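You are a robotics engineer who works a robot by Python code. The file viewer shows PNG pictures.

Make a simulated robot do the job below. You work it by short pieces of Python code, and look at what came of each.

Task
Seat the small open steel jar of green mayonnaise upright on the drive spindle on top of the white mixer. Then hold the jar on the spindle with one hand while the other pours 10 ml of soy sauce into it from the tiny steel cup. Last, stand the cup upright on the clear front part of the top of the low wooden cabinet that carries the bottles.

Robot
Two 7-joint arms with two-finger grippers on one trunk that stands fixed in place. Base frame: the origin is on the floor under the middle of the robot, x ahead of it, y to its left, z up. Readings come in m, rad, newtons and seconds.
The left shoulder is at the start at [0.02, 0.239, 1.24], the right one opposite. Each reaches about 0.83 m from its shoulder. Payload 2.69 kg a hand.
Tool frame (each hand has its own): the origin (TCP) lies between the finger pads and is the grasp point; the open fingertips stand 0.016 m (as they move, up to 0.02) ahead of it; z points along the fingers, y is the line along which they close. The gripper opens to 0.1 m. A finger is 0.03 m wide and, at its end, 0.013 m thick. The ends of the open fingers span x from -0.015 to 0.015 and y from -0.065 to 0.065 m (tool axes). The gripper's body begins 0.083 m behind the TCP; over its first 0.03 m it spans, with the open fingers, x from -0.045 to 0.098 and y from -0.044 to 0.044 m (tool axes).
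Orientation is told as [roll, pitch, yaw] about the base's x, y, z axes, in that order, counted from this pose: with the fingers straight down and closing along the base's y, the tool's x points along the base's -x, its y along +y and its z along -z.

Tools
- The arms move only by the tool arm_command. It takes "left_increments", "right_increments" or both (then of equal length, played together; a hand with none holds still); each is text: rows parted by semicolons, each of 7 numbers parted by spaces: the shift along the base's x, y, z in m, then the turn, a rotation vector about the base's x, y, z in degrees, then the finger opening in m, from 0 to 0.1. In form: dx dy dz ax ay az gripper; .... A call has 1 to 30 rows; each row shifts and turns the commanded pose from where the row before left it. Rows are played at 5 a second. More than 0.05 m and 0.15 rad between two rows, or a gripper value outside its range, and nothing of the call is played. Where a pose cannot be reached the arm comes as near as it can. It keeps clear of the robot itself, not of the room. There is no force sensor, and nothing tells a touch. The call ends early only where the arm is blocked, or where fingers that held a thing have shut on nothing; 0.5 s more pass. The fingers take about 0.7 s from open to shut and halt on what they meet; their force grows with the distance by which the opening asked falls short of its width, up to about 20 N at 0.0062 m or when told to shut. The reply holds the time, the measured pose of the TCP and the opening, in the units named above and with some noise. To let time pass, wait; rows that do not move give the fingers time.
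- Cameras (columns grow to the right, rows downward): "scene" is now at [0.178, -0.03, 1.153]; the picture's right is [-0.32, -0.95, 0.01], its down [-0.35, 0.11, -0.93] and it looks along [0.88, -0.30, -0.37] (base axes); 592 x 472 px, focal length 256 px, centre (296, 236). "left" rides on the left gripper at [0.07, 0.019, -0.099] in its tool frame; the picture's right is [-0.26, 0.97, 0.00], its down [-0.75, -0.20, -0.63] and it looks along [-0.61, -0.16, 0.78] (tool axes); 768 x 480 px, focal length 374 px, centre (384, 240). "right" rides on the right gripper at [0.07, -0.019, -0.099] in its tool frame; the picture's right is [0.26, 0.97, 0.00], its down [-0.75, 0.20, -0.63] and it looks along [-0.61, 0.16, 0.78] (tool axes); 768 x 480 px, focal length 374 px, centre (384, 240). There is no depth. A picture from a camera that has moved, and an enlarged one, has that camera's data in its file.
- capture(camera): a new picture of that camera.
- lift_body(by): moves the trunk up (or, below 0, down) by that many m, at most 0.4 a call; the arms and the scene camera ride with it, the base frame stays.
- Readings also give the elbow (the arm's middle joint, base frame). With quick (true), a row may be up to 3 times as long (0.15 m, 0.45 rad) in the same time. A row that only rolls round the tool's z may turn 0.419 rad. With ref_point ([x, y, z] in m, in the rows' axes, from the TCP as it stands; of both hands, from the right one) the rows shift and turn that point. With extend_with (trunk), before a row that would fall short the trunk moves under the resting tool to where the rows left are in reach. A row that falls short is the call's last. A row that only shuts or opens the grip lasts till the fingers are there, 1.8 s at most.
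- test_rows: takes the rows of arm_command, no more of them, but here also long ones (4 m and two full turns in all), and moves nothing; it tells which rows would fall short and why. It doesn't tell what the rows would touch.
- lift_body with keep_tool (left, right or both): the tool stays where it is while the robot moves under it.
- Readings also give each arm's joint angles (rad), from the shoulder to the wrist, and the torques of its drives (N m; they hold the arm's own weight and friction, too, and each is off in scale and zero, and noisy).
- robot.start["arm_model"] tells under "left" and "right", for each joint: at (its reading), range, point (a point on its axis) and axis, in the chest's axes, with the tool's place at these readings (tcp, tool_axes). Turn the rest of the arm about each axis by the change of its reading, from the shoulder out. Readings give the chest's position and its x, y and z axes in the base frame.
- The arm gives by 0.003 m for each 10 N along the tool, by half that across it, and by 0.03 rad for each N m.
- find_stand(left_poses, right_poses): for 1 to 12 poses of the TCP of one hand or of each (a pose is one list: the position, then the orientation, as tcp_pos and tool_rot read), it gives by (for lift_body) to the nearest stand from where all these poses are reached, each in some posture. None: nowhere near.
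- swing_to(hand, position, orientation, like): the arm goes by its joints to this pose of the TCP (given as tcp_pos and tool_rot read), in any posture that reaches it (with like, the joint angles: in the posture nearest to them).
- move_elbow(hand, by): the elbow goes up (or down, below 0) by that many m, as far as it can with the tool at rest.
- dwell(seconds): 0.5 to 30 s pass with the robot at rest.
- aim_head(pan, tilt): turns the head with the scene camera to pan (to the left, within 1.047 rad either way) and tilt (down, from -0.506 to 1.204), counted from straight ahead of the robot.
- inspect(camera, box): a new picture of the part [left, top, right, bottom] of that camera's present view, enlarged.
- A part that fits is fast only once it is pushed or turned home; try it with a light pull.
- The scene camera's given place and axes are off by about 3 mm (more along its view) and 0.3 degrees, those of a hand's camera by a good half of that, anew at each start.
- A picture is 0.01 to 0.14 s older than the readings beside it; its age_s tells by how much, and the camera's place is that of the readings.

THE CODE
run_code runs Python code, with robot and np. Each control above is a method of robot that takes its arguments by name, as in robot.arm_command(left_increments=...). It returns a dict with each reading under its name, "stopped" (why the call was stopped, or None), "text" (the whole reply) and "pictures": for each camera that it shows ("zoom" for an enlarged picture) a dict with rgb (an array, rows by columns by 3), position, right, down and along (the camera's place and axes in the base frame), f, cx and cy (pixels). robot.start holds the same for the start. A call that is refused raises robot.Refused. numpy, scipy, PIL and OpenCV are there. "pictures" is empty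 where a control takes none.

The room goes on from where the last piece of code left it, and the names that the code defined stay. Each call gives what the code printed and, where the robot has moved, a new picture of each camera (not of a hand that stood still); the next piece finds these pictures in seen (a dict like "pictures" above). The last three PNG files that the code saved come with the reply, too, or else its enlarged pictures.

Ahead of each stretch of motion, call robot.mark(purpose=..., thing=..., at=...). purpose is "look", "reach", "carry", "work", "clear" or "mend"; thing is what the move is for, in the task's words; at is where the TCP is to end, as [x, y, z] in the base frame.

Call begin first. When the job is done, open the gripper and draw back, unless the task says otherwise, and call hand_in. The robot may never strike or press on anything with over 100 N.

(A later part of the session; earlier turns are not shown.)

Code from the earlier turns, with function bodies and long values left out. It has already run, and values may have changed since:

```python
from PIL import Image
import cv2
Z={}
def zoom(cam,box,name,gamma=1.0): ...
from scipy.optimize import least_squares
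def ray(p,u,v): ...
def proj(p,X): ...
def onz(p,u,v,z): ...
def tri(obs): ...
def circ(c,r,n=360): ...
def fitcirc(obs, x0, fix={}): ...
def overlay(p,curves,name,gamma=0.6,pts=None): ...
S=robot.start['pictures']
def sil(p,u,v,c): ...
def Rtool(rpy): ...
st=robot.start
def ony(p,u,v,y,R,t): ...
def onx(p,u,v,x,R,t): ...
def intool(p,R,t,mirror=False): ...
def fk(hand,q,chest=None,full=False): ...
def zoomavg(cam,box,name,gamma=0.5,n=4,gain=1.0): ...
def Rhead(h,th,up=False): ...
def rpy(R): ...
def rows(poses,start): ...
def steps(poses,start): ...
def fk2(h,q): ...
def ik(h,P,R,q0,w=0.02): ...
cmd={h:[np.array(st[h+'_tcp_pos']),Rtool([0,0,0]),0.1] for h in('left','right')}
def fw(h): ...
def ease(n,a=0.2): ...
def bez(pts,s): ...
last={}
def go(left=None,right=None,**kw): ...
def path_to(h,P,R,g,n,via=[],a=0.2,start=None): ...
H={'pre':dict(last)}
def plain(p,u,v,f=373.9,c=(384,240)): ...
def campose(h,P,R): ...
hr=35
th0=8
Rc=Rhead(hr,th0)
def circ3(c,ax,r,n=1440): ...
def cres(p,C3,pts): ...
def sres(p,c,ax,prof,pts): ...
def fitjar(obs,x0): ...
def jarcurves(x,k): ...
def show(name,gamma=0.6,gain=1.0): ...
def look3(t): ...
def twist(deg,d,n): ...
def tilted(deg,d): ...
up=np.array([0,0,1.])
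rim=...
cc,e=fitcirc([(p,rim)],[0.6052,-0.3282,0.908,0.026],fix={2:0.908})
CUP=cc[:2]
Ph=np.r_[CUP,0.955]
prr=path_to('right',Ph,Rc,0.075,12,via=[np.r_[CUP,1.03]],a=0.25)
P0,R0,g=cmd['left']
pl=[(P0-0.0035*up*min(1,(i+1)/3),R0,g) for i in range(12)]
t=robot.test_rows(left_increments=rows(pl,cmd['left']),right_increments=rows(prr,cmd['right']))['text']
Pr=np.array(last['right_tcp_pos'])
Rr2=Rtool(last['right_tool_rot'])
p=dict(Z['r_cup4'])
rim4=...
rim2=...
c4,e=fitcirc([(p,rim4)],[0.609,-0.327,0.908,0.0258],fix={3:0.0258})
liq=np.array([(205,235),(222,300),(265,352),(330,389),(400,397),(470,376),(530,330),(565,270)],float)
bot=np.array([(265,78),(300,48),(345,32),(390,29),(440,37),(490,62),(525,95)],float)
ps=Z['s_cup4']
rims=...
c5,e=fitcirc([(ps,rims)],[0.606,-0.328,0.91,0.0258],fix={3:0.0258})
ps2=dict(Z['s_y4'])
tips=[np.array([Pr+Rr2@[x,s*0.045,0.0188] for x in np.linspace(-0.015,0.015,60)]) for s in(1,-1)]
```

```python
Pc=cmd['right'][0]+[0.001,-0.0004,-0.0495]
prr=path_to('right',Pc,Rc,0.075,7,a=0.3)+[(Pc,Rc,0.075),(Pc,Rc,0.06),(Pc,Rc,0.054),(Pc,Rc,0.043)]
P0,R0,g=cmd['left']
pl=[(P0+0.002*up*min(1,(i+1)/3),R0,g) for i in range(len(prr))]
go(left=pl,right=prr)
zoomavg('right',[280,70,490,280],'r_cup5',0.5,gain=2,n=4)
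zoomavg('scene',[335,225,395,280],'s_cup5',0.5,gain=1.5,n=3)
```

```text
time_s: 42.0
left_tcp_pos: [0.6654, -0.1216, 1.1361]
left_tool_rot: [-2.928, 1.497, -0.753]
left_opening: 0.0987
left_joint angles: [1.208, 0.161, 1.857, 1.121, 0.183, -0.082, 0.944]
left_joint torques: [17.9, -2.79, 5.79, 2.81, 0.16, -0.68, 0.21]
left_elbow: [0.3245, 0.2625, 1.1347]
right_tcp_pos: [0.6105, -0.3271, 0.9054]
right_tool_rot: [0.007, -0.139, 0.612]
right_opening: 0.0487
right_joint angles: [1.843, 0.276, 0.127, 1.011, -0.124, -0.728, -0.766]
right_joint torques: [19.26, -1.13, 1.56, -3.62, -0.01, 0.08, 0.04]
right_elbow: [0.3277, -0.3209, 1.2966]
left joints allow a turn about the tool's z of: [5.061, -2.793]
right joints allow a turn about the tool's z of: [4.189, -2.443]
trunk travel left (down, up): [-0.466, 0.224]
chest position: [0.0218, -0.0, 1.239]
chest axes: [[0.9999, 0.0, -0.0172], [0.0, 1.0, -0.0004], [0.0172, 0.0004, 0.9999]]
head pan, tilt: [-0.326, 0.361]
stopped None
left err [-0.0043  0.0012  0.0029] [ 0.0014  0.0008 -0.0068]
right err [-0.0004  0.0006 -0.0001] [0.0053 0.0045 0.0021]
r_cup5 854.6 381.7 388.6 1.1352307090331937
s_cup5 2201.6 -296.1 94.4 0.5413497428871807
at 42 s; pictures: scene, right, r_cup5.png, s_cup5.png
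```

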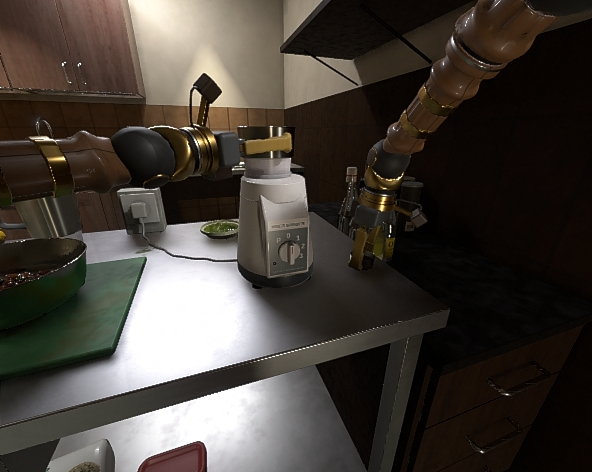

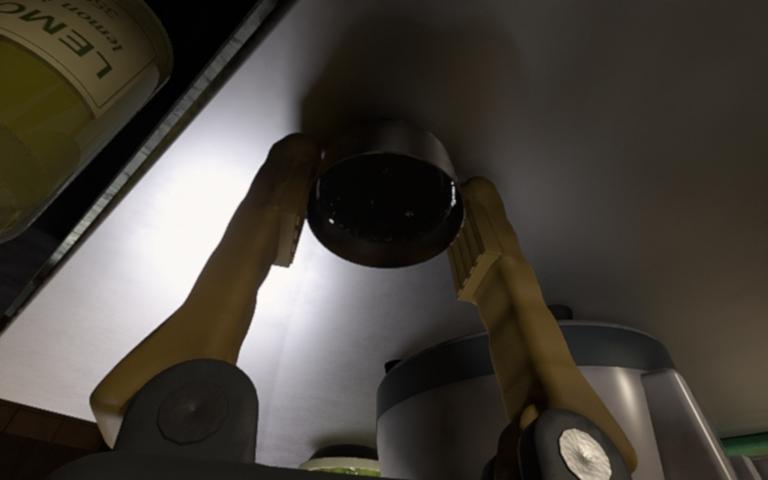

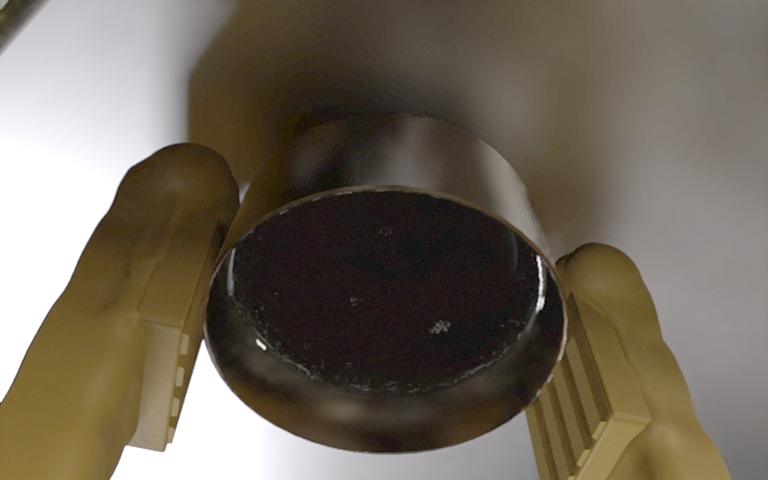

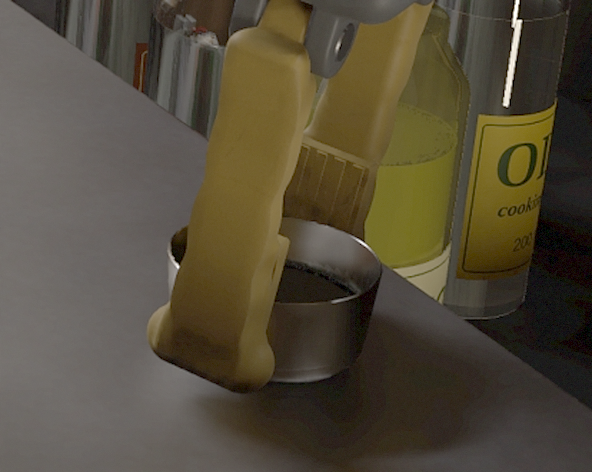

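```python
H['z']=dict(last);H['z_seen']=dict(seen)
Pr=np.array(last['right_tcp_pos']);Rr2=Rtool(last['right_tool_rot'])
def toolcam(p):
    q=dict(p);q['position']=np.array([0.07,-0.019,-0.099])
    for k in('right','down','along'): q[k]=CAMR[k]
    return q
CAMR={k:np.mean([Rtool(st['right_tool_rot']).T@S['right'][k],Rtool(H['y']['right_tool_rot']).T@Z['r_cup4'][k],Rtool(H['x']['right_tool_rot']).T@Z['r_cup3'][k],Rr2.T@Z['r_cup5'][k]],0) for k in('right','down','along')}
print(CAMR)
def fitcup(p,rim,bot):
    def res(x):
        ax=np.array([x[3],x[4],-1]);ax/=np.linalg.norm(ax)
        return np.r_[cres(p,circ3(x[:3],ax,0.0259),rim),cres(p,circ3(x[:3]-0.0234*ax,ax,0.0233),bot)]
    s=least_squares(res,[0,0,0,-0.14,0],x_scale=[.001]*3+[.02]*2)
    print('cup in tool',s.x[:3].round(4),'axis deg',np.degrees(np.arctan(s.x[3:])).round(2),'rms',np.sqrt(np.mean(s.fun**2)).round(2))
    ax=np.array([s.x[3],s.x[4],-1]);return s.x[:3],ax/np.linalg.norm(ax)
rim5=[(206,325),(218,270),(255,228),(310,199),(375,188),(440,196),(500,221),(545,260),(565,325),(550,378),(510,420),(450,446),(380,453),(310,441),(255,412),(218,370)]
bot5=[(300,137),(340,119),(390,113),(440,121),(485,142),(515,172)]
cc_t,ca_t=fitcup(toolcam(Z['r_cup5']),rim5,bot5)
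print('axis base',Rr2@ca_t)
def vol(n_dot,Hh,r1=0.0254,r0=0.0226):
    pass
def cap(th,Hh=0.0245,r1=0.0254,r0=0.0226,head=0.0):
    z=(np.arange(400)+.5)/400*Hh;r=r0+(r1-r0)*z/Hh;t=np.radians(th)
    x0=r1-((Hh-z)+head/np.cos(t))/np.tan(t)
    a=np.clip(x0/r,-1,1);return float(np.sum(r*r*(np.arccos(a)-a*np.sqrt(1-a*a)))*Hh/400*1e6)
def lev(d,Hh=0.0245,r1=0.0254,r0=0.0226):
    h=Hh-d;rt=r0+(r1-r0)*h/Hh;return np.pi*h/3*(r0*r0+r0*rt+rt*rt)*1e6
for Hh in(0.0225,0.0235,0.0245,0.0255):
    V0=lev(0.0115,Hh);print(Hh,round(V0,1),[(th,round(V0-cap(th,Hh),1)) for th in(24,28,32,35,37,39,41,43)])
print('head 1mm',[(th,round(lev(0.0115)-cap(th,head=0.001),1)) for th in(24,28,32,35,37,39,41,43)])
JC=np.array([0.677,-0.140,1.160])
lip_t=cc_t+0.0259*Rc.T@(-fw(hr))
def pourpose(th,lipz,back=0.010):
    R=Rhead(hr,th0+th);return (JC-back*fw(hr)+lipz*up-R@lip_t,R,0.043)
Pe,Re,_=pourpose(14,0.038)
P0=cmd['right'][0];prr=[]
for s in ease(26,0.3):
    w=np.clip((s-0.68)/0.32,0,1)
    prr.append((bez([P0,P0+[-0.005,0,0.17],[0.585,-0.30,1.27],[0.64,-0.19,1.215],Pe],s),Rhead(hr,th0+14*w**1.5),0.043))
for a in prr[::2]: print(a[0].round(3),np.linalg.norm(a[0][:2]-JC[:2]).round(3))
PP=np.array([P0,P0]+[a[0] for a in prr]+[Pe]);print('acc',np.abs(np.diff(PP,2,axis=0)/0.04).max(0))
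rest=[pourpose(25,0.032),pourpose(42,0.024),pourpose(14,0.038)]
print(robot.test_rows(right_increments=rows(prr+rest,cmd['right']))['text'])
```

```text
{'right': array([2.57810708e-01, 9.66175594e-01, 4.48853739e-04]), 'down': array([-0.75078147,  0.20060229, -0.62932433]), 'along': array([-0.60816793,  0.1619379 ,  0.77712108])}
cup in tool [-0.0002  0.0002  0.0017] axis deg [-7.78  0.42] rms 0.12
axis base [-0.00278159 -0.00156984  0.9999949 ]
0.0225 18.7 [(24, -0.9), (28, 2.7), (32, 5.8), (35, 7.7), (37, 8.8), (39, 9.8), (41, 10.7), (43, 11.5)]
0.0235 20.5 [(24, -0.9), (28, 2.8), (32, 6.1), (35, 8.2), (37, 9.4), (39, 10.5), (41, 11.5), (43, 12.4)]
0.0245 22.3 [(24, -0.8), (28, 2.9), (32, 6.4), (35, 8.7), (37, 10.0), (39, 11.2), (41, 12.3), (43, 13.3)]
0.0255 24.0 [(24, -0.8), (28, 3.0), (32, 6.7), (35, 9.1), (37, 10.5), (39, 11.8), (41, 13.0), (43, 14.1)]
head 1mm [(24, -2.8), (28, 0.9), (32, 4.5), (35, 6.9), (37, 8.4), (39, 9.7), (41, 10.8), (43, 11.9)]
[ 0.611 -0.328  0.91 ] 0.199
[ 0.61  -0.327  0.933] 0.199
[ 0.608 -0.326  0.973] 0.198
[ 0.606 -0.321  1.03 ] 0.194
[ 0.605 -0.31   1.092] 0.185
[ 0.607 -0.293  1.143] 0.168
[ 0.612 -0.271  1.181] 0.146
[ 0.622 -0.244  1.204] 0.117
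[ 0.636 -0.214  1.215] 0.084
[ 0.653 -0.182  1.215] 0.048
[ 0.67  -0.157  1.211] 0.019
[ 0.681 -0.142  1.208] 0.004
[ 0.688 -0.133  1.206] 0.012
acc [0.03252122 0.05745546 0.1136228 ]
right hand would fall short: row 21, 22, 23, 24, 25, 26 (row 21: the arm is stretched; short by 0.008 m and 0.017 rad; the last pose is in reach with the trunk moved by 0.05 m; with extend_with the robot looks for a place from which the rows are in reach)
at 42 s; pictures: scene
```

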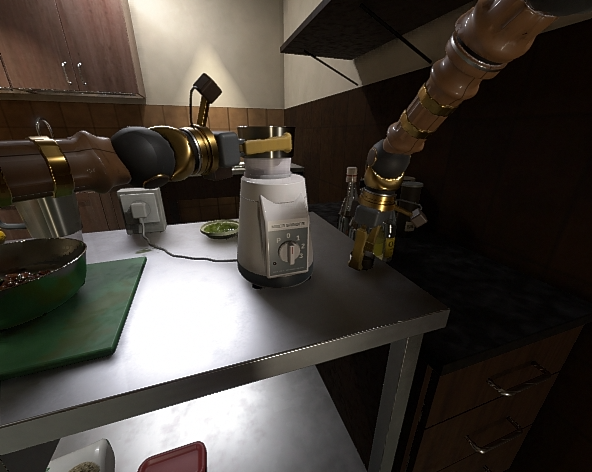

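```python
hp=27
def pourpose(th,lipz,back=0.006):
    R=Rhead(hp,th0+th);return (JC-back*fw(15)+lipz*up-R@lip_t,R,0.043)
Pe,Re,_=pourpose(14,0.038,0.03)
P0=cmd['right'][0];prr=[]
for s in ease(24,0.3):
    w=np.clip((s-0.55)/0.45,0,1)
    prr.append((bez([P0,P0+[-0.005,0,0.16],[0.575,-0.30,1.26],[0.62,-0.19,1.21],Pe],s),Rhead(hr+(hp-hr)*s,th0+14*w**1.3),0.043))
for a in prr[::2]: print(a[0].round(3),np.linalg.norm(a[0][:2]-JC[:2]).round(3),np.linalg.norm(a[0]-0.205*a[1][:,2]-[0.042,-0.239,1.239]).round(3))
rest=[pourpose(19,0.035,0.019),pourpose(24,0.031,0.009),pourpose(30,0.027),pourpose(42,0.024),pourpose(20,0.035,0.017),pourpose(14,0.038,0.03)]
t=robot.test_rows(right_increments=rows(prr+rest,cmd['right']))['text'];print(t)
if t.startswith('every'):
    robot.mark(purpose='carry',thing='tiny steel cup of soy sauce',at=Pe.round(3).tolist())
    go(right=prr)
    zoomavg('right',[280,70,490,280],'r_cup6',0.5,gain=1.5,n=4)
    zoomavg('scene',[220,70,330,180],'s_cup6',0.5,gain=1.2,n=3)
    zoomavg('left',[130,0,610,300],'l_cup6',0.5,gain=1.2,n=3)
```

```text
[ 0.611 -0.328  0.91 ] 0.199 0.569
[ 0.61  -0.327  0.934] 0.199 0.564
[ 0.607 -0.325  0.977] 0.198 0.554
[ 0.603 -0.319  1.037] 0.194 0.546
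[ 0.6   -0.305  1.103] 0.182 0.544
[ 0.6   -0.284  1.154] 0.163 0.55
[ 0.605 -0.257  1.189] 0.137 0.561
[ 0.616 -0.225  1.207] 0.104 0.567
[ 0.632 -0.191  1.212] 0.068 0.572
[ 0.649 -0.164  1.21 ] 0.037 0.578
[ 0.661 -0.147  1.207] 0.017 0.582
[ 0.668 -0.138  1.206] 0.009 0.584
every row is in reach
time_s: 48.4
left_tcp_pos: [0.6654, -0.1215, 1.136]
left_tool_rot: [-2.922, 1.496, -0.747]
left_opening: 0.0987
left_joint angles: [1.21, 0.161, 1.855, 1.119, 0.183, -0.082, 0.944]
left_joint torques: [16.58, -2.41, 5.51, 2.23, 0.15, -0.37, 0.12]
left_elbow: [0.3245, 0.2625, 1.1347]
right_tcp_pos: [0.6664, -0.1362, 1.2051]
right_tool_rot: [0.002, -0.381, 0.472]
right_opening: 0.0487
right_joint angles: [2.286, -0.042, 0.188, 0.895, 0.01, -1.021, -0.346]
right_joint torques: [19.5, 0.64, 0.99, -5.78, 0.03, 0.42, 0.16]
right_elbow: [0.28, -0.2177, 1.4289]
right joints allow a turn about the tool's z of: [3.491, -2.793]
trunk travel left (down, up): [-0.466, 0.224]
chest position: [0.0217, -0.0, 1.239]
chest axes: [[0.9999, 0.0, -0.017], [0.0, 1.0, -0.0004], [0.017, 0.0004, 0.9999]]
head pan, tilt: [-0.326, 0.361]
stopped None
left err [-0.0043  0.0013  0.0028] [ 0.001  -0.0002 -0.0068]
right err [-0.0034  0.0007 -0.0007] [0.0003 0.0035 0.0015]
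r_cup6 854.6 381.7 388.6 1.4484582081598119
s_cup6 1100.8 386.1 712.3 0.5445170645252709
l_cup6 598.2 406.4 384.0 1.5175493892142038
at 49 s; pictures: scene, right, r_cup6.png, s_cup6.png, l_cup6.png
```

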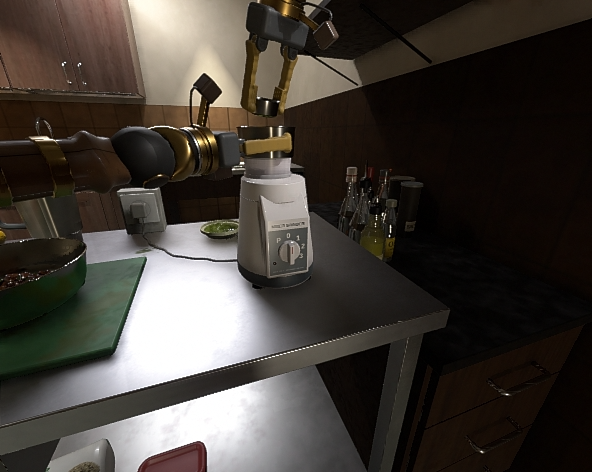

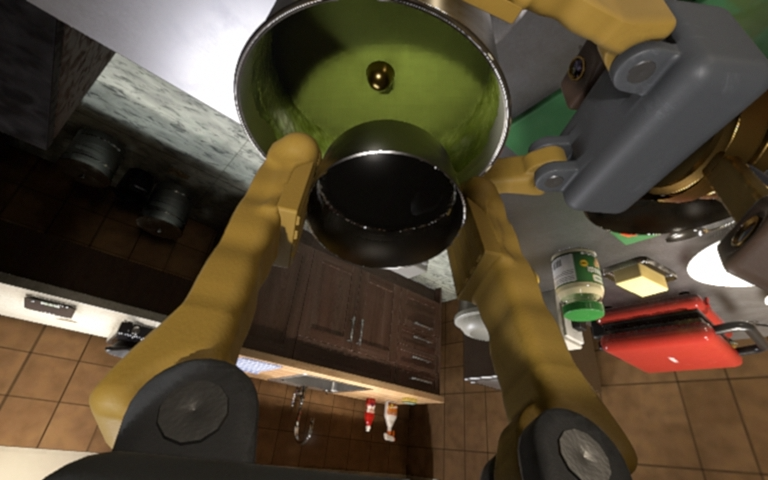

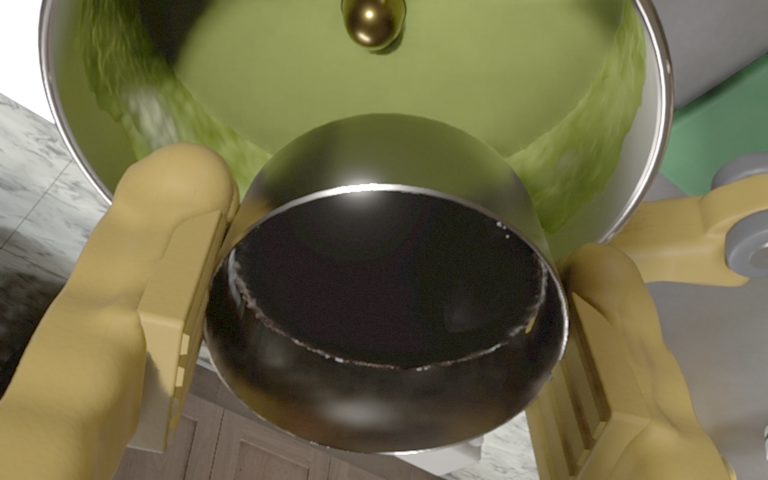

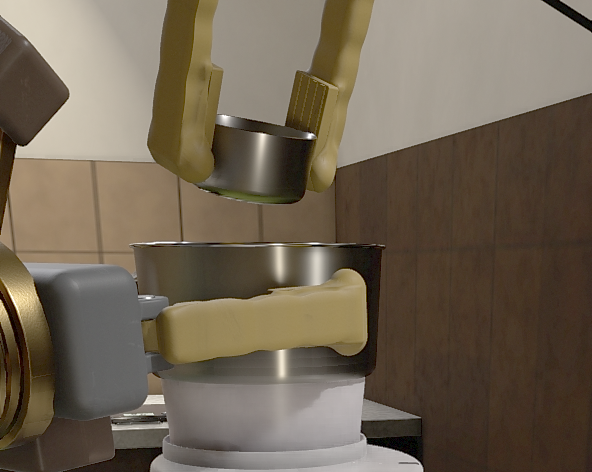

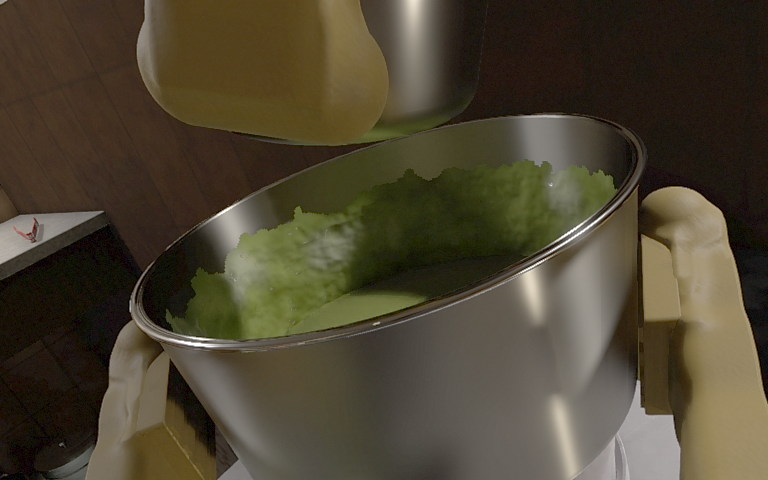

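```python
H['pp0']=dict(last);H['pp0_seen']=dict(seen)
def cuphit(p,q,c,ax,Hh=0.0245,r1=0.0254,r0=0.0226):
    o,d=ray(p,*q);t=np.linspace(0.09,0.2,11001);X=o+t[:,None]*d
    dep=-(X-c)@ax;rad=np.linalg.norm(X-c+dep[:,None]*ax,axis=1)
    out=(dep>0)&((rad>r1+(r0-r1)*dep/Hh)|(dep>Hh));i=np.argmax(out)
    return X[i],dep[i],rad[i]
gz,gx,gy=np.meshgrid((np.arange(100)+.5)/100,(np.arange(200)+.5)/100-1,(np.arange(200)+.5)/100-1,indexing='ij')
m_=gx**2+gy**2<1;gz,gx,gy=gz[m_],gx[m_],gy[m_]
def volplane(c,ax,n,h,Hh=0.0245,r1=0.0254,r0=0.0226):
    u_=np.cross([0,1,0],ax);u_/=np.linalg.norm(u_);v_=np.cross(ax,u_)
    r=r1+(r0-r1)*gz;hh=c@n-gz*Hh*(ax@n)+r*(gx*(u_@n)+gy*(v_@n))
    return float(np.sum(np.clip((h-hh)/0.00025+0.5,0,1)*r*r)*1e-4*Hh/100*1e6)
def liqvol(p,pts,R,c,ax,Hh=0.0245,verbose=True):
    n=R.T@up;hit=[cuphit(toolcam(p),q,c,ax,Hh) for q in pts];hs_=np.array([a[0]@n for a in hit])
    lipz=(circ3(c,ax,0.0254)@n).min()
    if verbose: print(' depth',[round(a[1]*1000,1) for a in hit],'rad',[round(a[2]*1000,1) for a in hit],'over lip',((hs_-lipz)*1000).round(1))
    V=volplane(c,ax,n,hs_.mean(),Hh);print('tilt',np.degrees(np.arccos(ax@n)).round(2),'H',Hh,'V',round(V,2));return V
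Rp=Rtool(last['right_tool_rot'])
cc_t,ca_t=fitcup(toolcam(Z['r_cup6']),[(206,325),(218,270),(255,228),(310,198),(375,187),(440,195),(500,221),(545,260),(566,325),(550,378),(510,420),(450,446),(380,453),(310,441),(255,412),(218,370)],[(270,160),(300,137),(340,120),(390,113),(440,121),(485,142),(515,172)])
liqvol(Z['r_cup5'],[(240,315),(262,346),(310,378),(380,392),(450,385),(500,355),(530,320)],Rr2,cc_t,ca_t)
liqvol(Z['r_cup6'],[(243,295),(275,328),(330,357),(400,368),(460,360),(510,338),(535,312)],Rp,cc_t,ca_t)
zoomavg('right',[335,35,425,115],'r_nut0',0.7,n=4)
zoomavg('right',[300,140,475,275],'r_cup7',0.5,gain=2.5,n=8)
```

```text
cup in tool [-0.0001  0.0002  0.0017] axis deg [-7.63  0.5 ] rms 0.14
 depth [np.float64(11.5), np.float64(11.6), np.float64(11.8), np.float64(12.4), np.float64(12.0), np.float64(12.7), np.float64(12.7)] rad [np.float64(24.1), np.float64(24.1), np.float64(24.1), np.float64(24.0), np.float64(24.0), np.float64(24.0), np.float64(24.0)] over lip [-11.2 -11.3 -11.5 -12.1 -11.7 -12.5 -12.6]
tilt 0.35 H 0.0245 V 21.35
 depth [np.float64(15.0), np.float64(17.1), np.float64(18.0), np.float64(17.8), np.float64(16.5), np.float64(14.1), np.float64(12.4)] rad [np.float64(23.7), np.float64(23.4), np.float64(23.3), np.float64(23.4), np.float64(23.5), np.float64(23.8), np.float64(24.0)] over lip [-5.6 -5.9 -5.5 -5.7 -6.  -6.  -6.3]
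tilt 14.2 H 0.0245 V 20.66
r_nut0 2243.2 408.0 1230.0 0.8502393183455955
r_cup7 1329.3 371.6 355.6 2.21579443563108
at 49 s; pictures: r_nut0.png, r_cup7.png
```

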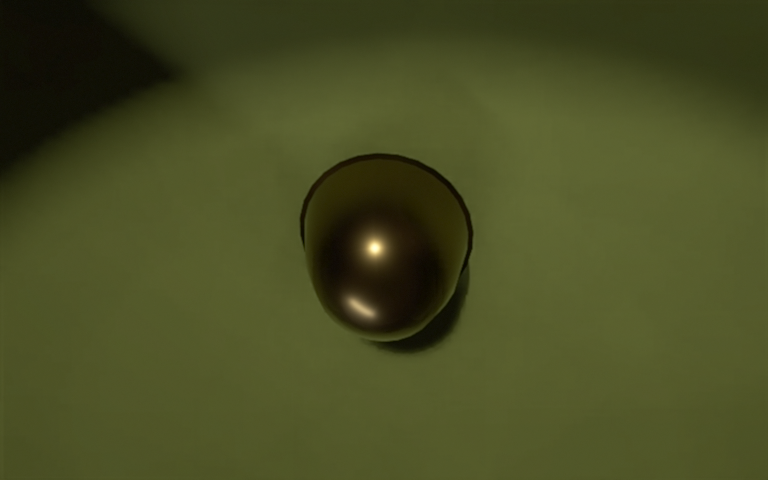

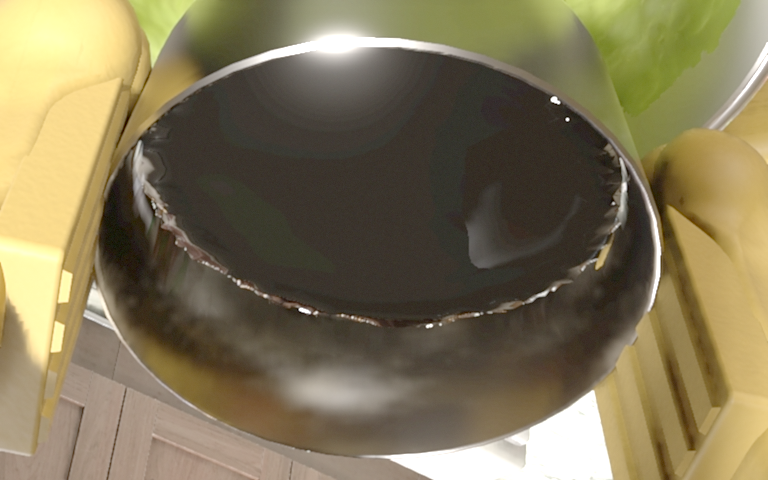

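```python
ths=[15,17,19.5,22,24,25.5,27,28.3,29.6,30.9,32.2,33.4,34.5,35.4,36,36,36,36]
def pp(th):
    return pourpose(th,np.interp(th,[14,24,30,42],[0.038,0.031,0.027,0.024]),np.interp(th,[14,19,24,30],[0.03,0.019,0.009,0.005]))
prr=[pp(t) for t in ths]
robot.mark(purpose='work',thing='pour 10 ml of soy sauce from the tiny steel cup into the jar',at=prr[-1][0].round(3).tolist())
go(right=prr)
zoomavg('right',[300,140,475,275],'r_cup8',0.5,gain=2.5,n=4)
zoomavg('scene',[240,88,300,136],'s_cup8',0.5,gain=1.5,n=3)
zoomavg('left',[130,0,610,300],'l_cup8',0.5,gain=1.2,n=2)
```

```text
time_s: 53.0
left_tcp_pos: [0.6654, -0.1215, 1.136]
left_tool_rot: [-2.923, 1.496, -0.75]
left_opening: 0.0987
left_joint angles: [1.21, 0.161, 1.855, 1.119, 0.183, -0.082, 0.944]
left_joint torques: [16.69, -2.53, 5.66, 2.27, 0.16, -0.3, 0.16]
left_elbow: [0.3245, 0.2625, 1.1347]
right_tcp_pos: [0.6871, -0.1312, 1.202]
right_tool_rot: [0.0, -0.767, 0.47]
right_opening: 0.0487
right_joint angles: [2.382, 0.105, 0.291, 1.278, 0.051, -0.408, -0.475]
right_joint torques: [18.02, -0.29, 2.76, -6.08, 0.06, 0.64, 0.16]
right_elbow: [0.2628, -0.2665, 1.4522]
right joints allow a turn about the tool's z of: [3.84, -3.142]
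trunk travel left (down, up): [-0.466, 0.224]
chest position: [0.0216, -0.0, 1.239]
chest axes: [[0.9999, 0.0, -0.017], [0.0, 1.0, -0.0004], [0.017, 0.0004, 0.9999]]
head pan, tilt: [-0.326, 0.361]
stopped None
left err [-0.0043  0.0013  0.0028] [ 0.001  -0.0002 -0.0088]
right err [-0.0027  0.0013  0.0002] [-0.0004  0.0008 -0.0012]
r_cup8 1329.3 371.6 355.6 2.7254068607185546
s_cup8 2522.7 551.7 1455.3 0.692280165871487
l_cup8 598.2 406.4 384.0 1.2167390046296296
at 55 s; pictures: scene, right, r_cup8.png, s_cup8.png, l_cup8.png
```

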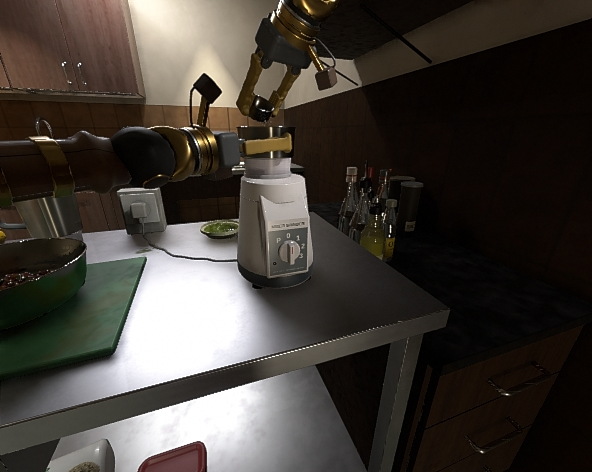

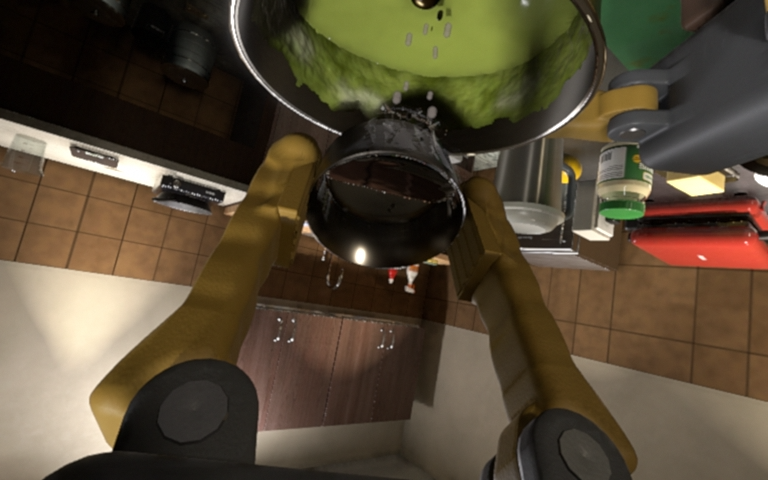

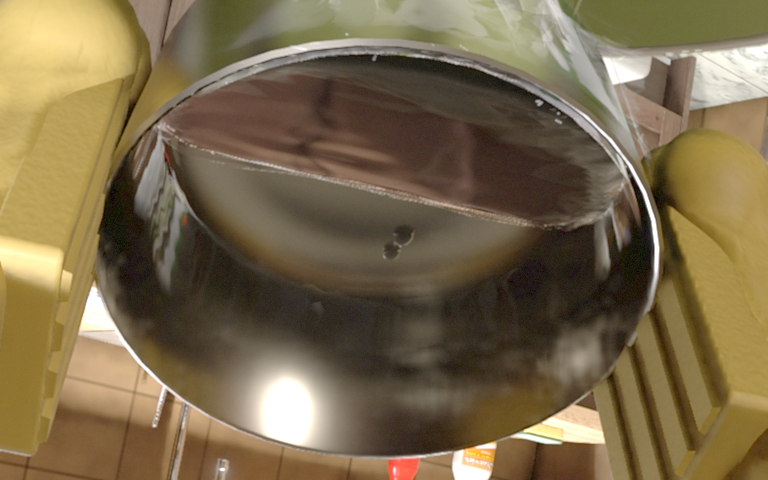

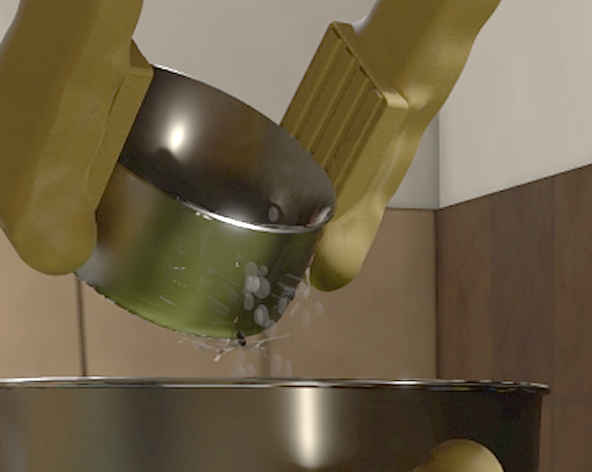

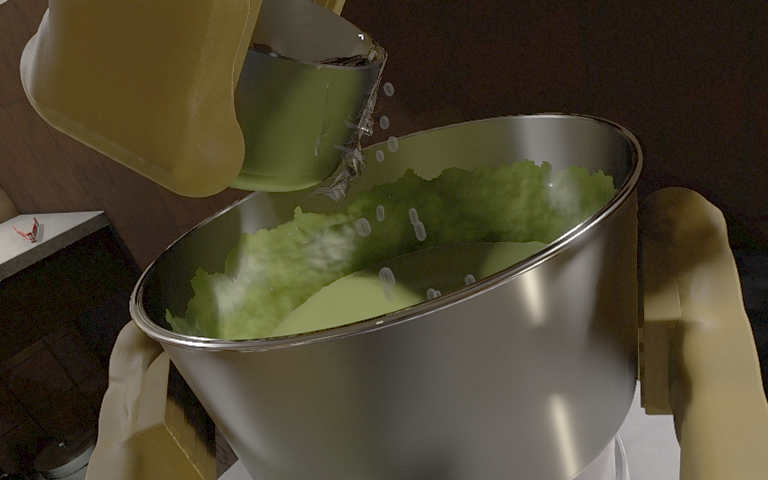

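```python
H['pp1']=dict(last);H['pp1_seen']=dict(seen)
Rp1=Rtool(last['right_tool_rot'])
rim8=[(99,250),(115,175),(175,103),(260,58),(360,42),(460,55),(550,92),(625,155),(658,250),(635,335),(570,402),(480,443),(370,455),(260,435),(175,388),(118,322)]
p8=toolcam(Z['r_cup8']);print(cres(p8,circ3(cc_t,ca_t,0.0259),rim8).round(2))
edge=[(210,151),(280,169),(350,185),(420,201),(490,217),(550,227)]
for Hh in(0.0225,0.0235,0.0245,0.0255):
    V1=liqvol(Z['r_cup8'],edge,Rp1,cc_t,ca_t,Hh)
    V0=liqvol(Z['r_cup6'],[(243,295),(275,328),(330,357),(400,368),(460,360),(510,338),(535,312)],Rp,cc_t,ca_t,Hh,False);print('   poured',round(V0-V1,2))
p8['rgb']=np.clip(Z['r_cup8']['rgb']*2.5,0,255)
overlay(p8,[circ3(cc_t,ca_t,0.0259,400),circ3(cc_t-0.0245*ca_t,ca_t,0.0226,200),circ3(cc_t-0.0225*ca_t,ca_t,0.0228,200)],'o1',0.5)
zoomavg('right',[300,140,475,275],'r_cup9',0.5,gain=2.5,n=2)
zoomavg('left',[130,0,610,300],'l_cup9',0.5,gain=1.2,n=1)
```

```text
[-0.18 -0.05  0.1   0.26  0.16 -0.1  -0.19  0.05 -0.07 -0.15 -0.21 -0.19
 -0.23 -0.15 -0.2  -0.14]
 depth [np.float64(22.5), np.float64(22.5), np.float64(22.5), np.float64(22.5), np.float64(22.5), np.float64(22.5)] rad [np.float64(18.5), np.float64(11.9), np.float64(7.7), np.float64(9.9), np.float64(16.3), np.float64(22.5)] over lip [1.2 1.4 1.4 1.3 1.3 1. ]
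tilt 36.32 H 0.0225 V 12.27
tilt 14.2 H 0.0225 V 17.45
   poured 5.18
 depth [np.float64(23.5), np.float64(23.5), np.float64(23.5), np.float64(23.5), np.float64(23.5), np.float64(22.8)] rad [np.float64(18.8), np.float64(12.4), np.float64(8.4), np.float64(10.7), np.float64(17.0), np.float64(22.7)] over lip [0.9 1.  1.  1.  1.  0.9]
tilt 36.32 H 0.0235 V 13.04
tilt 14.2 H 0.0235 V 19.05
   poured 6.0
 depth [np.float64(24.5), np.float64(24.5), np.float64(24.5), np.float64(24.5), np.float64(24.5), np.float64(23.0)] rad [np.float64(19.1), np.float64(12.9), np.float64(9.2), np.float64(11.4), np.float64(17.7), np.float64(22.8)] over lip [0.6 0.7 0.7 0.7 0.6 0.8]
tilt 36.32 H 0.0245 V 13.85
tilt 14.2 H 0.0245 V 20.66
   poured 6.8
 depth [np.float64(25.5), np.float64(25.5), np.float64(25.5), np.float64(25.5), np.float64(25.5), np.float64(23.1)] rad [np.float64(19.4), np.float64(13.4), np.float64(9.9), np.float64(12.2), np.float64(18.4), np.float64(22.9)] over lip [0.2 0.4 0.4 0.3 0.3 0.8]
tilt 36.32 H 0.0255 V 14.68
tilt 14.2 H 0.0255 V 22.28
   poured 7.59
r_cup9 1329.3 371.6 355.6 0.5202668366608796
l_cup9 598.2 406.4 384.0 0.0
at 56 s; pictures: o1.png, r_cup9.png, l_cup9.png
```

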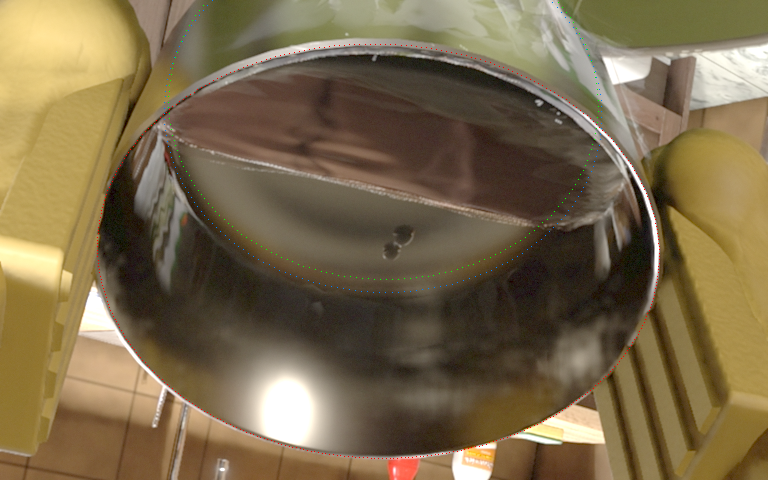

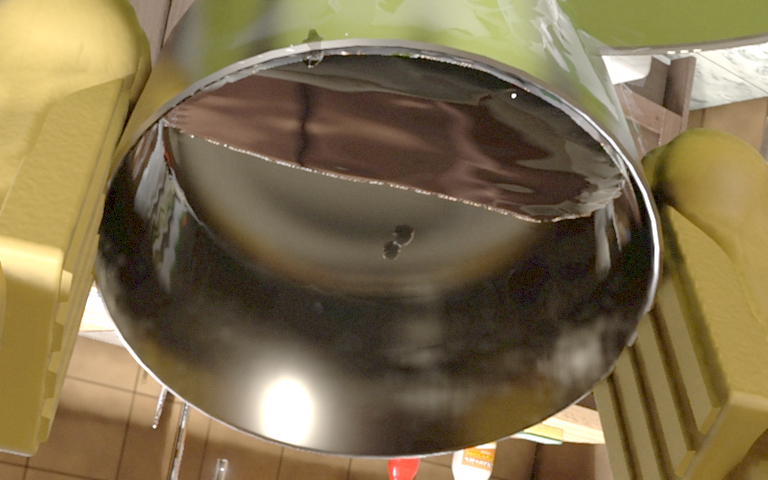

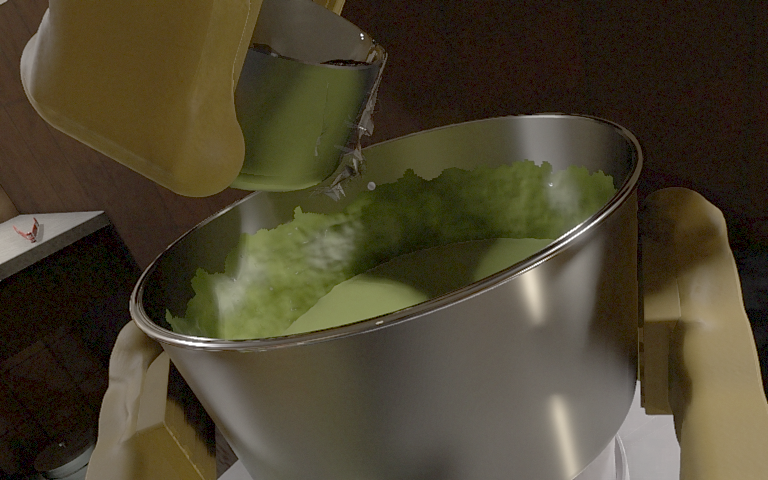

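```python
edge9=[(210,143),(280,164),(350,179),(420,192),(490,209),(540,220)]
for Hh in(0.0235,0.0245): liqvol(Z['r_cup9'],edge9,Rp1,cc_t,ca_t,Hh)
prr=[pp(t) for t in [36.8,37.9,39,40,40.7,41]+[41]*8]
go(right=prr)
zoomavg('right',[300,140,475,275],'r_cup10',0.5,gain=2.5,n=2)
zoomavg('scene',[240,88,300,136],'s_cup10',0.5,gain=1.5,n=1)
zoomavg('left',[130,0,610,300],'l_cup10',0.5,gain=1.2,n=1)
```

```text
depth [np.float64(23.5), np.float64(23.5), np.float64(23.5), np.float64(23.5), np.float64(23.5), np.float64(23.5)] rad [np.float64(18.5), np.float64(12.1), np.float64(7.6), np.float64(9.5), np.float64(16.2), np.float64(21.5)] over lip [0.3 0.6 0.5 0.3 0.3 0.3]
tilt 36.32 H 0.0235 V 12.11
 depth [np.float64(24.5), np.float64(24.5), np.float64(24.5), np.float64(24.5), np.float64(24.5), np.float64(24.5)] rad [np.float64(18.8), np.float64(12.5), np.float64(8.4), np.float64(10.2), np.float64(16.8), np.float64(22.2)] over lip [-0.1  0.3  0.2 -0.1 -0.  -0.1]
tilt 36.32 H 0.0245 V 12.8
time_s: 58.9
left_tcp_pos: [0.6654, -0.1215, 1.136]
left_tool_rot: [-2.928, 1.497, -0.753]
left_opening: 0.0987
left_joint angles: [1.21, 0.161, 1.855, 1.119, 0.183, -0.082, 0.944]
left_joint torques: [16.9, -2.45, 5.6, 2.38, 0.14, -0.3, 0.14]
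left_elbow: [0.3245, 0.2625, 1.1347]
right_tcp_pos: [0.6869, -0.132, 1.2027]
right_tool_rot: [0.004, -0.852, 0.47]
right_opening: 0.0487
right_joint angles: [2.393, 0.161, 0.332, 1.365, 0.049, -0.272, -0.52]
right_joint torques: [18.05, -0.94, 3.06, -5.56, 0.02, 0.7, 0.12]
right_elbow: [0.2577, -0.2825, 1.4557]
right joints allow a turn about the tool's z of: [4.189, -3.316]
trunk travel left (down, up): [-0.466, 0.224]
chest position: [0.0216, -0.0, 1.239]
chest axes: [[0.9999, 0.0, -0.017], [0.0, 1.0, -0.0004], [0.017, 0.0004, 0.9999]]
head pan, tilt: [-0.326, 0.361]
stopped None
left err [-0.0043  0.0013  0.0028] [ 0.0014  0.0008 -0.0068]
right err [-0.0015  0.0012  0.0005] [0.0009 0.0041 0.0018]
r_cup10 1329.3 371.6 355.6 1.6192215530960647
s_cup10 2522.7 551.7 1455.3 0.0
l_cup10 598.2 406.4 384.0 0.0
at 59 s; pictures: scene, right, r_cup10.png, s_cup10.png, l_cup10.png
```

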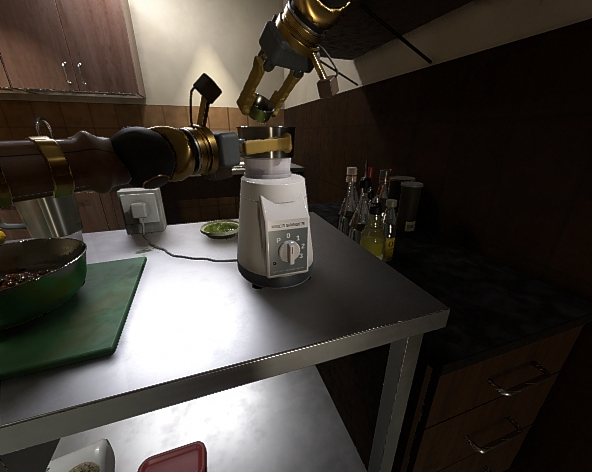

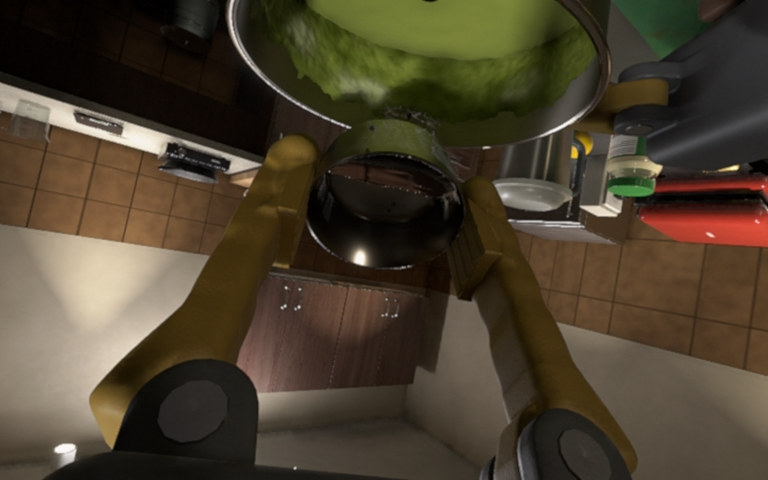

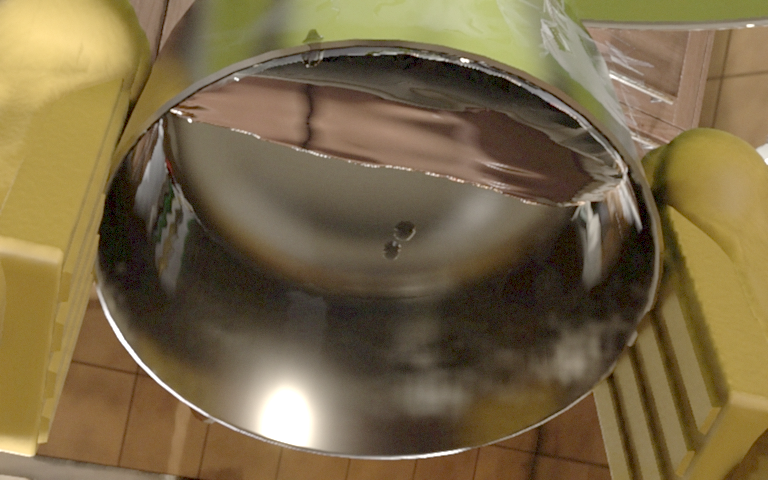

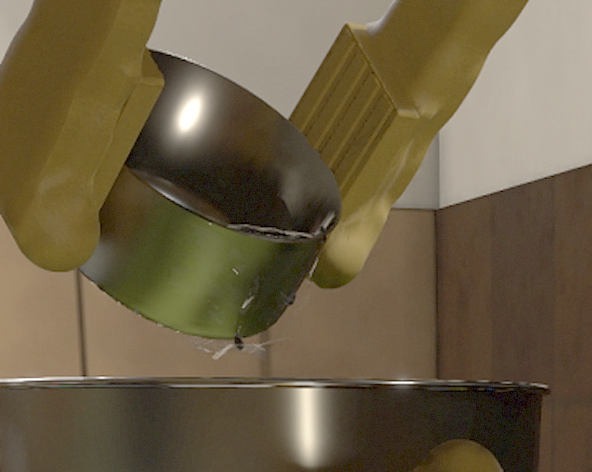

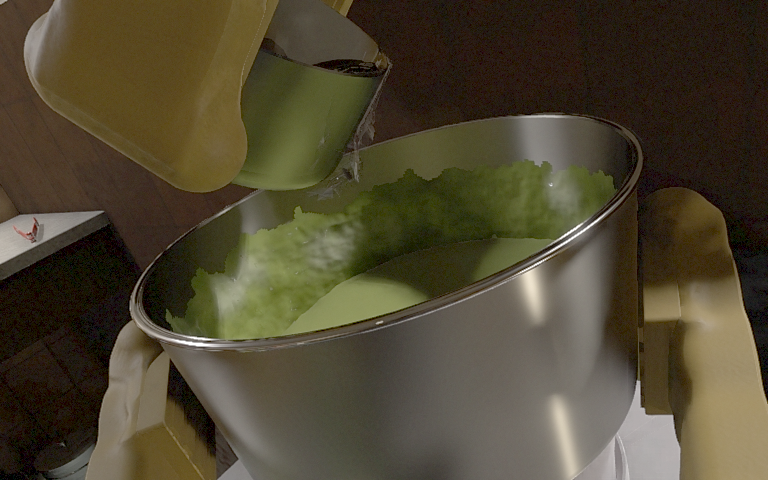

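```python
H['pp2']=dict(last)
Rp2=Rtool(last['right_tool_rot'])
edge10=[(210,124),(280,144),(350,161),(420,171),(490,188),(540,204)]
res_=[]
for Hh in(0.0235,0.0245):
    V1=liqvol(Z['r_cup10'],edge10,Rp2,cc_t,ca_t,Hh)
    V0=liqvol(Z['r_cup6'],[(243,295),(275,328),(330,357),(400,368),(460,360),(510,338),(535,312)],Rp,cc_t,ca_t,Hh,False);print('   poured',round(V0-V1,2));res_.append(V0-V1)
if np.mean(res_)>9.2:
    prr=[pp(t) for t in [40,38,35,31.5,28,24.5,21.5,18.5,16.3,14.8,14,14,14]]
    go(right=prr)
    zoomavg('right',[335,35,425,115],'r_nut1',0.7,n=2)
    zoomavg('right',[300,140,475,275],'r_cup11',0.5,gain=2.5,n=3)
    zoomavg('left',[130,0,610,300],'l_cup11',0.5,gain=1.2,n=1)
```

```text
depth [np.float64(23.5), np.float64(23.5), np.float64(23.5), np.float64(23.5), np.float64(23.5), np.float64(23.5)] rad [np.float64(18.2), np.float64(11.1), np.float64(5.5), np.float64(6.9), np.float64(14.2), np.float64(20.1)] over lip [2.  2.3 2.4 1.9 1.9 2.3]
tilt 41.18 H 0.0235 V 11.92
tilt 14.2 H 0.0235 V 19.05
   poured 7.13
 depth [np.float64(24.5), np.float64(24.5), np.float64(24.5), np.float64(24.5), np.float64(24.5), np.float64(24.5)] rad [np.float64(18.3), np.float64(11.4), np.float64(6.2), np.float64(7.6), np.float64(14.7), np.float64(20.7)] over lip [1.7 2.1 2.1 1.6 1.7 2.1]
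tilt 41.18 H 0.0245 V 12.67
tilt 14.2 H 0.0245 V 20.66
   poured 7.99
at 59 s; pictures: none, as the robot has not moved
```

```python
Pl=np.array(last['left_tcp_pos']);Rl=Rtool(last['left_tool_rot'])
rimJ=np.array([(134,305),(155,268),(220,218),(300,174),(380,143),(460,122),(540,115),(610,123),(643,158),(628,195),(580,234),(500,278),(420,311),(330,336),(240,345),(170,337)],float)
cJ,e=fitcirc([(Z['l_cup6'],rimJ)],[0.677,-0.14,1.16,0.0524],fix={3:0.0524});print(cJ,e)
def jarhit(p,q):
    o,d=ray(p,*q);t=np.linspace(0.11,0.25,14001);X=o+t[:,None]*d;dep=cJ[2]-X[:,2]
    rad=np.linalg.norm(X[:,:2]-cJ[:2],axis=1);i=np.argmax(rad>0.0511-0.057*dep);return round(float(dep[i])*1000,1)
print('before',[jarhit(Z['l_cup6'],q) for q in [(295,322),(350,292),(400,270),(460,258),(510,256)]])
print('mid',[jarhit(Z['l_cup6'],q) for q in [(280,325),(330,285),(400,255),(460,243),(540,242)]])
print('after',[jarhit(Z['l_cup6'],q) for q in [(290,325),(340,285),(400,257),(460,241),(540,237)]])
zoomavg('left',[280,130,490,220],'l_lev1',0.5,gain=2,n=2)
a=Z['l_cup6']['rgb'][205:355,235:580];b_=Z['l_cup10']['rgb'][205:355,235:580]
im=cv2.resize(np.vstack([a,b_]),None,fx=2.6,fy=2.6,interpolation=cv2.INTER_CUBIC)
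Image.fromarray((255*np.clip(2*im/255,0,1)**0.5).astype(np.uint8)).save('cmp.png')
zoomavg('right',[300,140,475,275],'r_cup11',0.5,gain=2.5,n=2)
```

```text
[ 0.6782 -0.1396  1.1623  0.0524] 0.39
before [36.1, 36.9, 36.2, 36.8, 37.3]
mid [33.9, 32.0, 31.6, 32.1, 32.5]
after [35.9, 33.4, 32.2, 31.5, 31.0]
l_lev1 1367.3 380.3 477.7 0.6859515154803241
r_cup11 1329.3 371.6 355.6 1.1373417607060186
at 59 s; pictures: l_lev1.png, cmp.png, r_cup11.png
```

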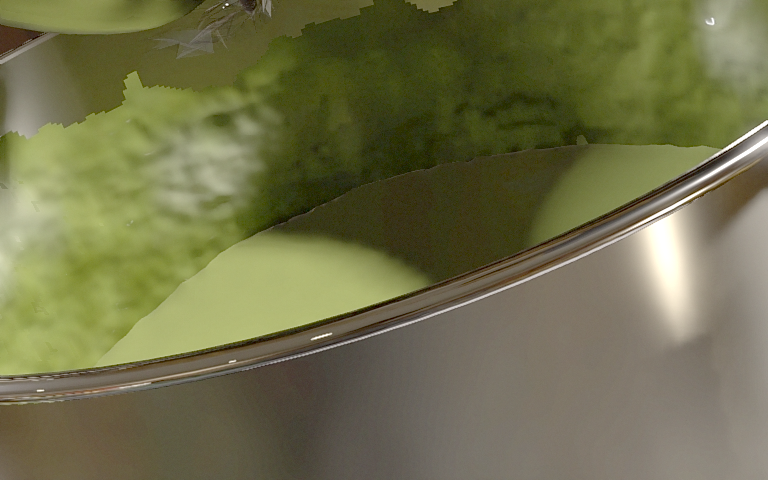

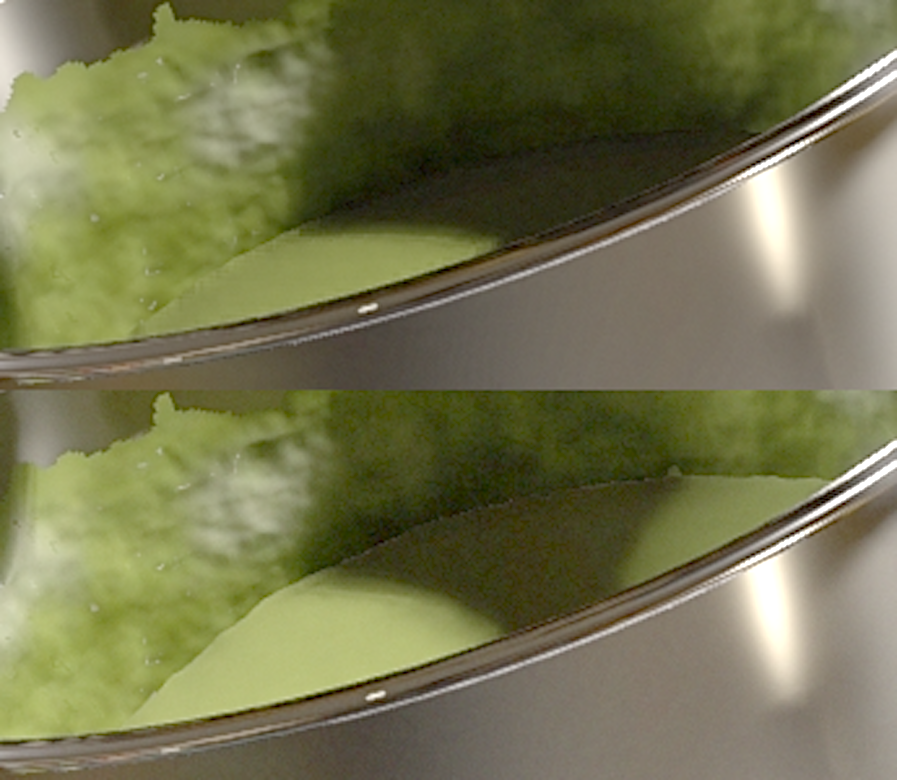

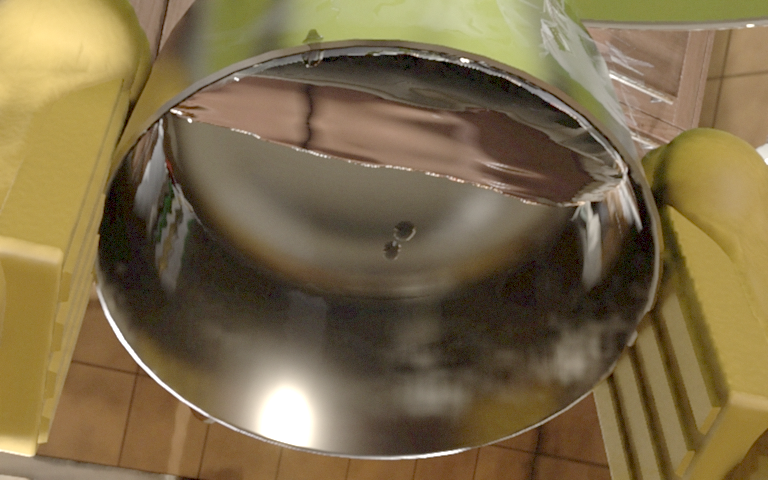

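```python
prr=[pp(t) for t in [42.3,43.7,44.8,44.8,42.5,40.3]+[40.3]*7]
go(right=prr)
zoomavg('right',[300,140,475,275],'r_cup12',0.5,gain=2.5,n=1)
zoomavg('left',[130,0,610,300],'l_cup12',0.5,gain=1.2,n=1)
```

```text
time_s: 61.6
left_tcp_pos: [0.6654, -0.1215, 1.136]
left_tool_rot: [-2.928, 1.497, -0.753]
left_opening: 0.0987
left_joint angles: [1.208, 0.161, 1.855, 1.121, 0.183, -0.082, 0.944]
left_joint torques: [17.03, -2.38, 5.58, 2.2, 0.16, -0.3, 0.17]
left_elbow: [0.3245, 0.2625, 1.1347]
right_tcp_pos: [0.6873, -0.1312, 1.2036]
right_tool_rot: [-0.001, -0.841, 0.477]
right_opening: 0.0487
right_joint angles: [2.391, 0.154, 0.328, 1.351, 0.049, -0.291, -0.517]
right_joint torques: [17.72, 0.29, 2.78, -5.4, 0.0, 0.68, 0.08]
right_elbow: [0.2582, -0.2786, 1.4541]
right joints allow a turn about the tool's z of: [4.189, -3.316]
trunk travel left (down, up): [-0.466, 0.224]
chest position: [0.0216, -0.0, 1.239]
chest axes: [[0.9999, 0.0, -0.017], [0.0, 1.0, -0.0004], [0.017, 0.0004, 0.9999]]
head pan, tilt: [-0.326, 0.361]
stopped None
left err [-0.0043  0.0013  0.0028] [ 0.0014  0.0008 -0.0068]
right err [-0.0013  0.0019  0.0014] [-0.0015  0.0015  0.005 ]
r_cup12 1329.3 371.6 355.6 0.0
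l_cup12 598.2 406.4 384.0 0.0
at 62 s; pictures: scene, r_cup12.png, l_cup12.png
```

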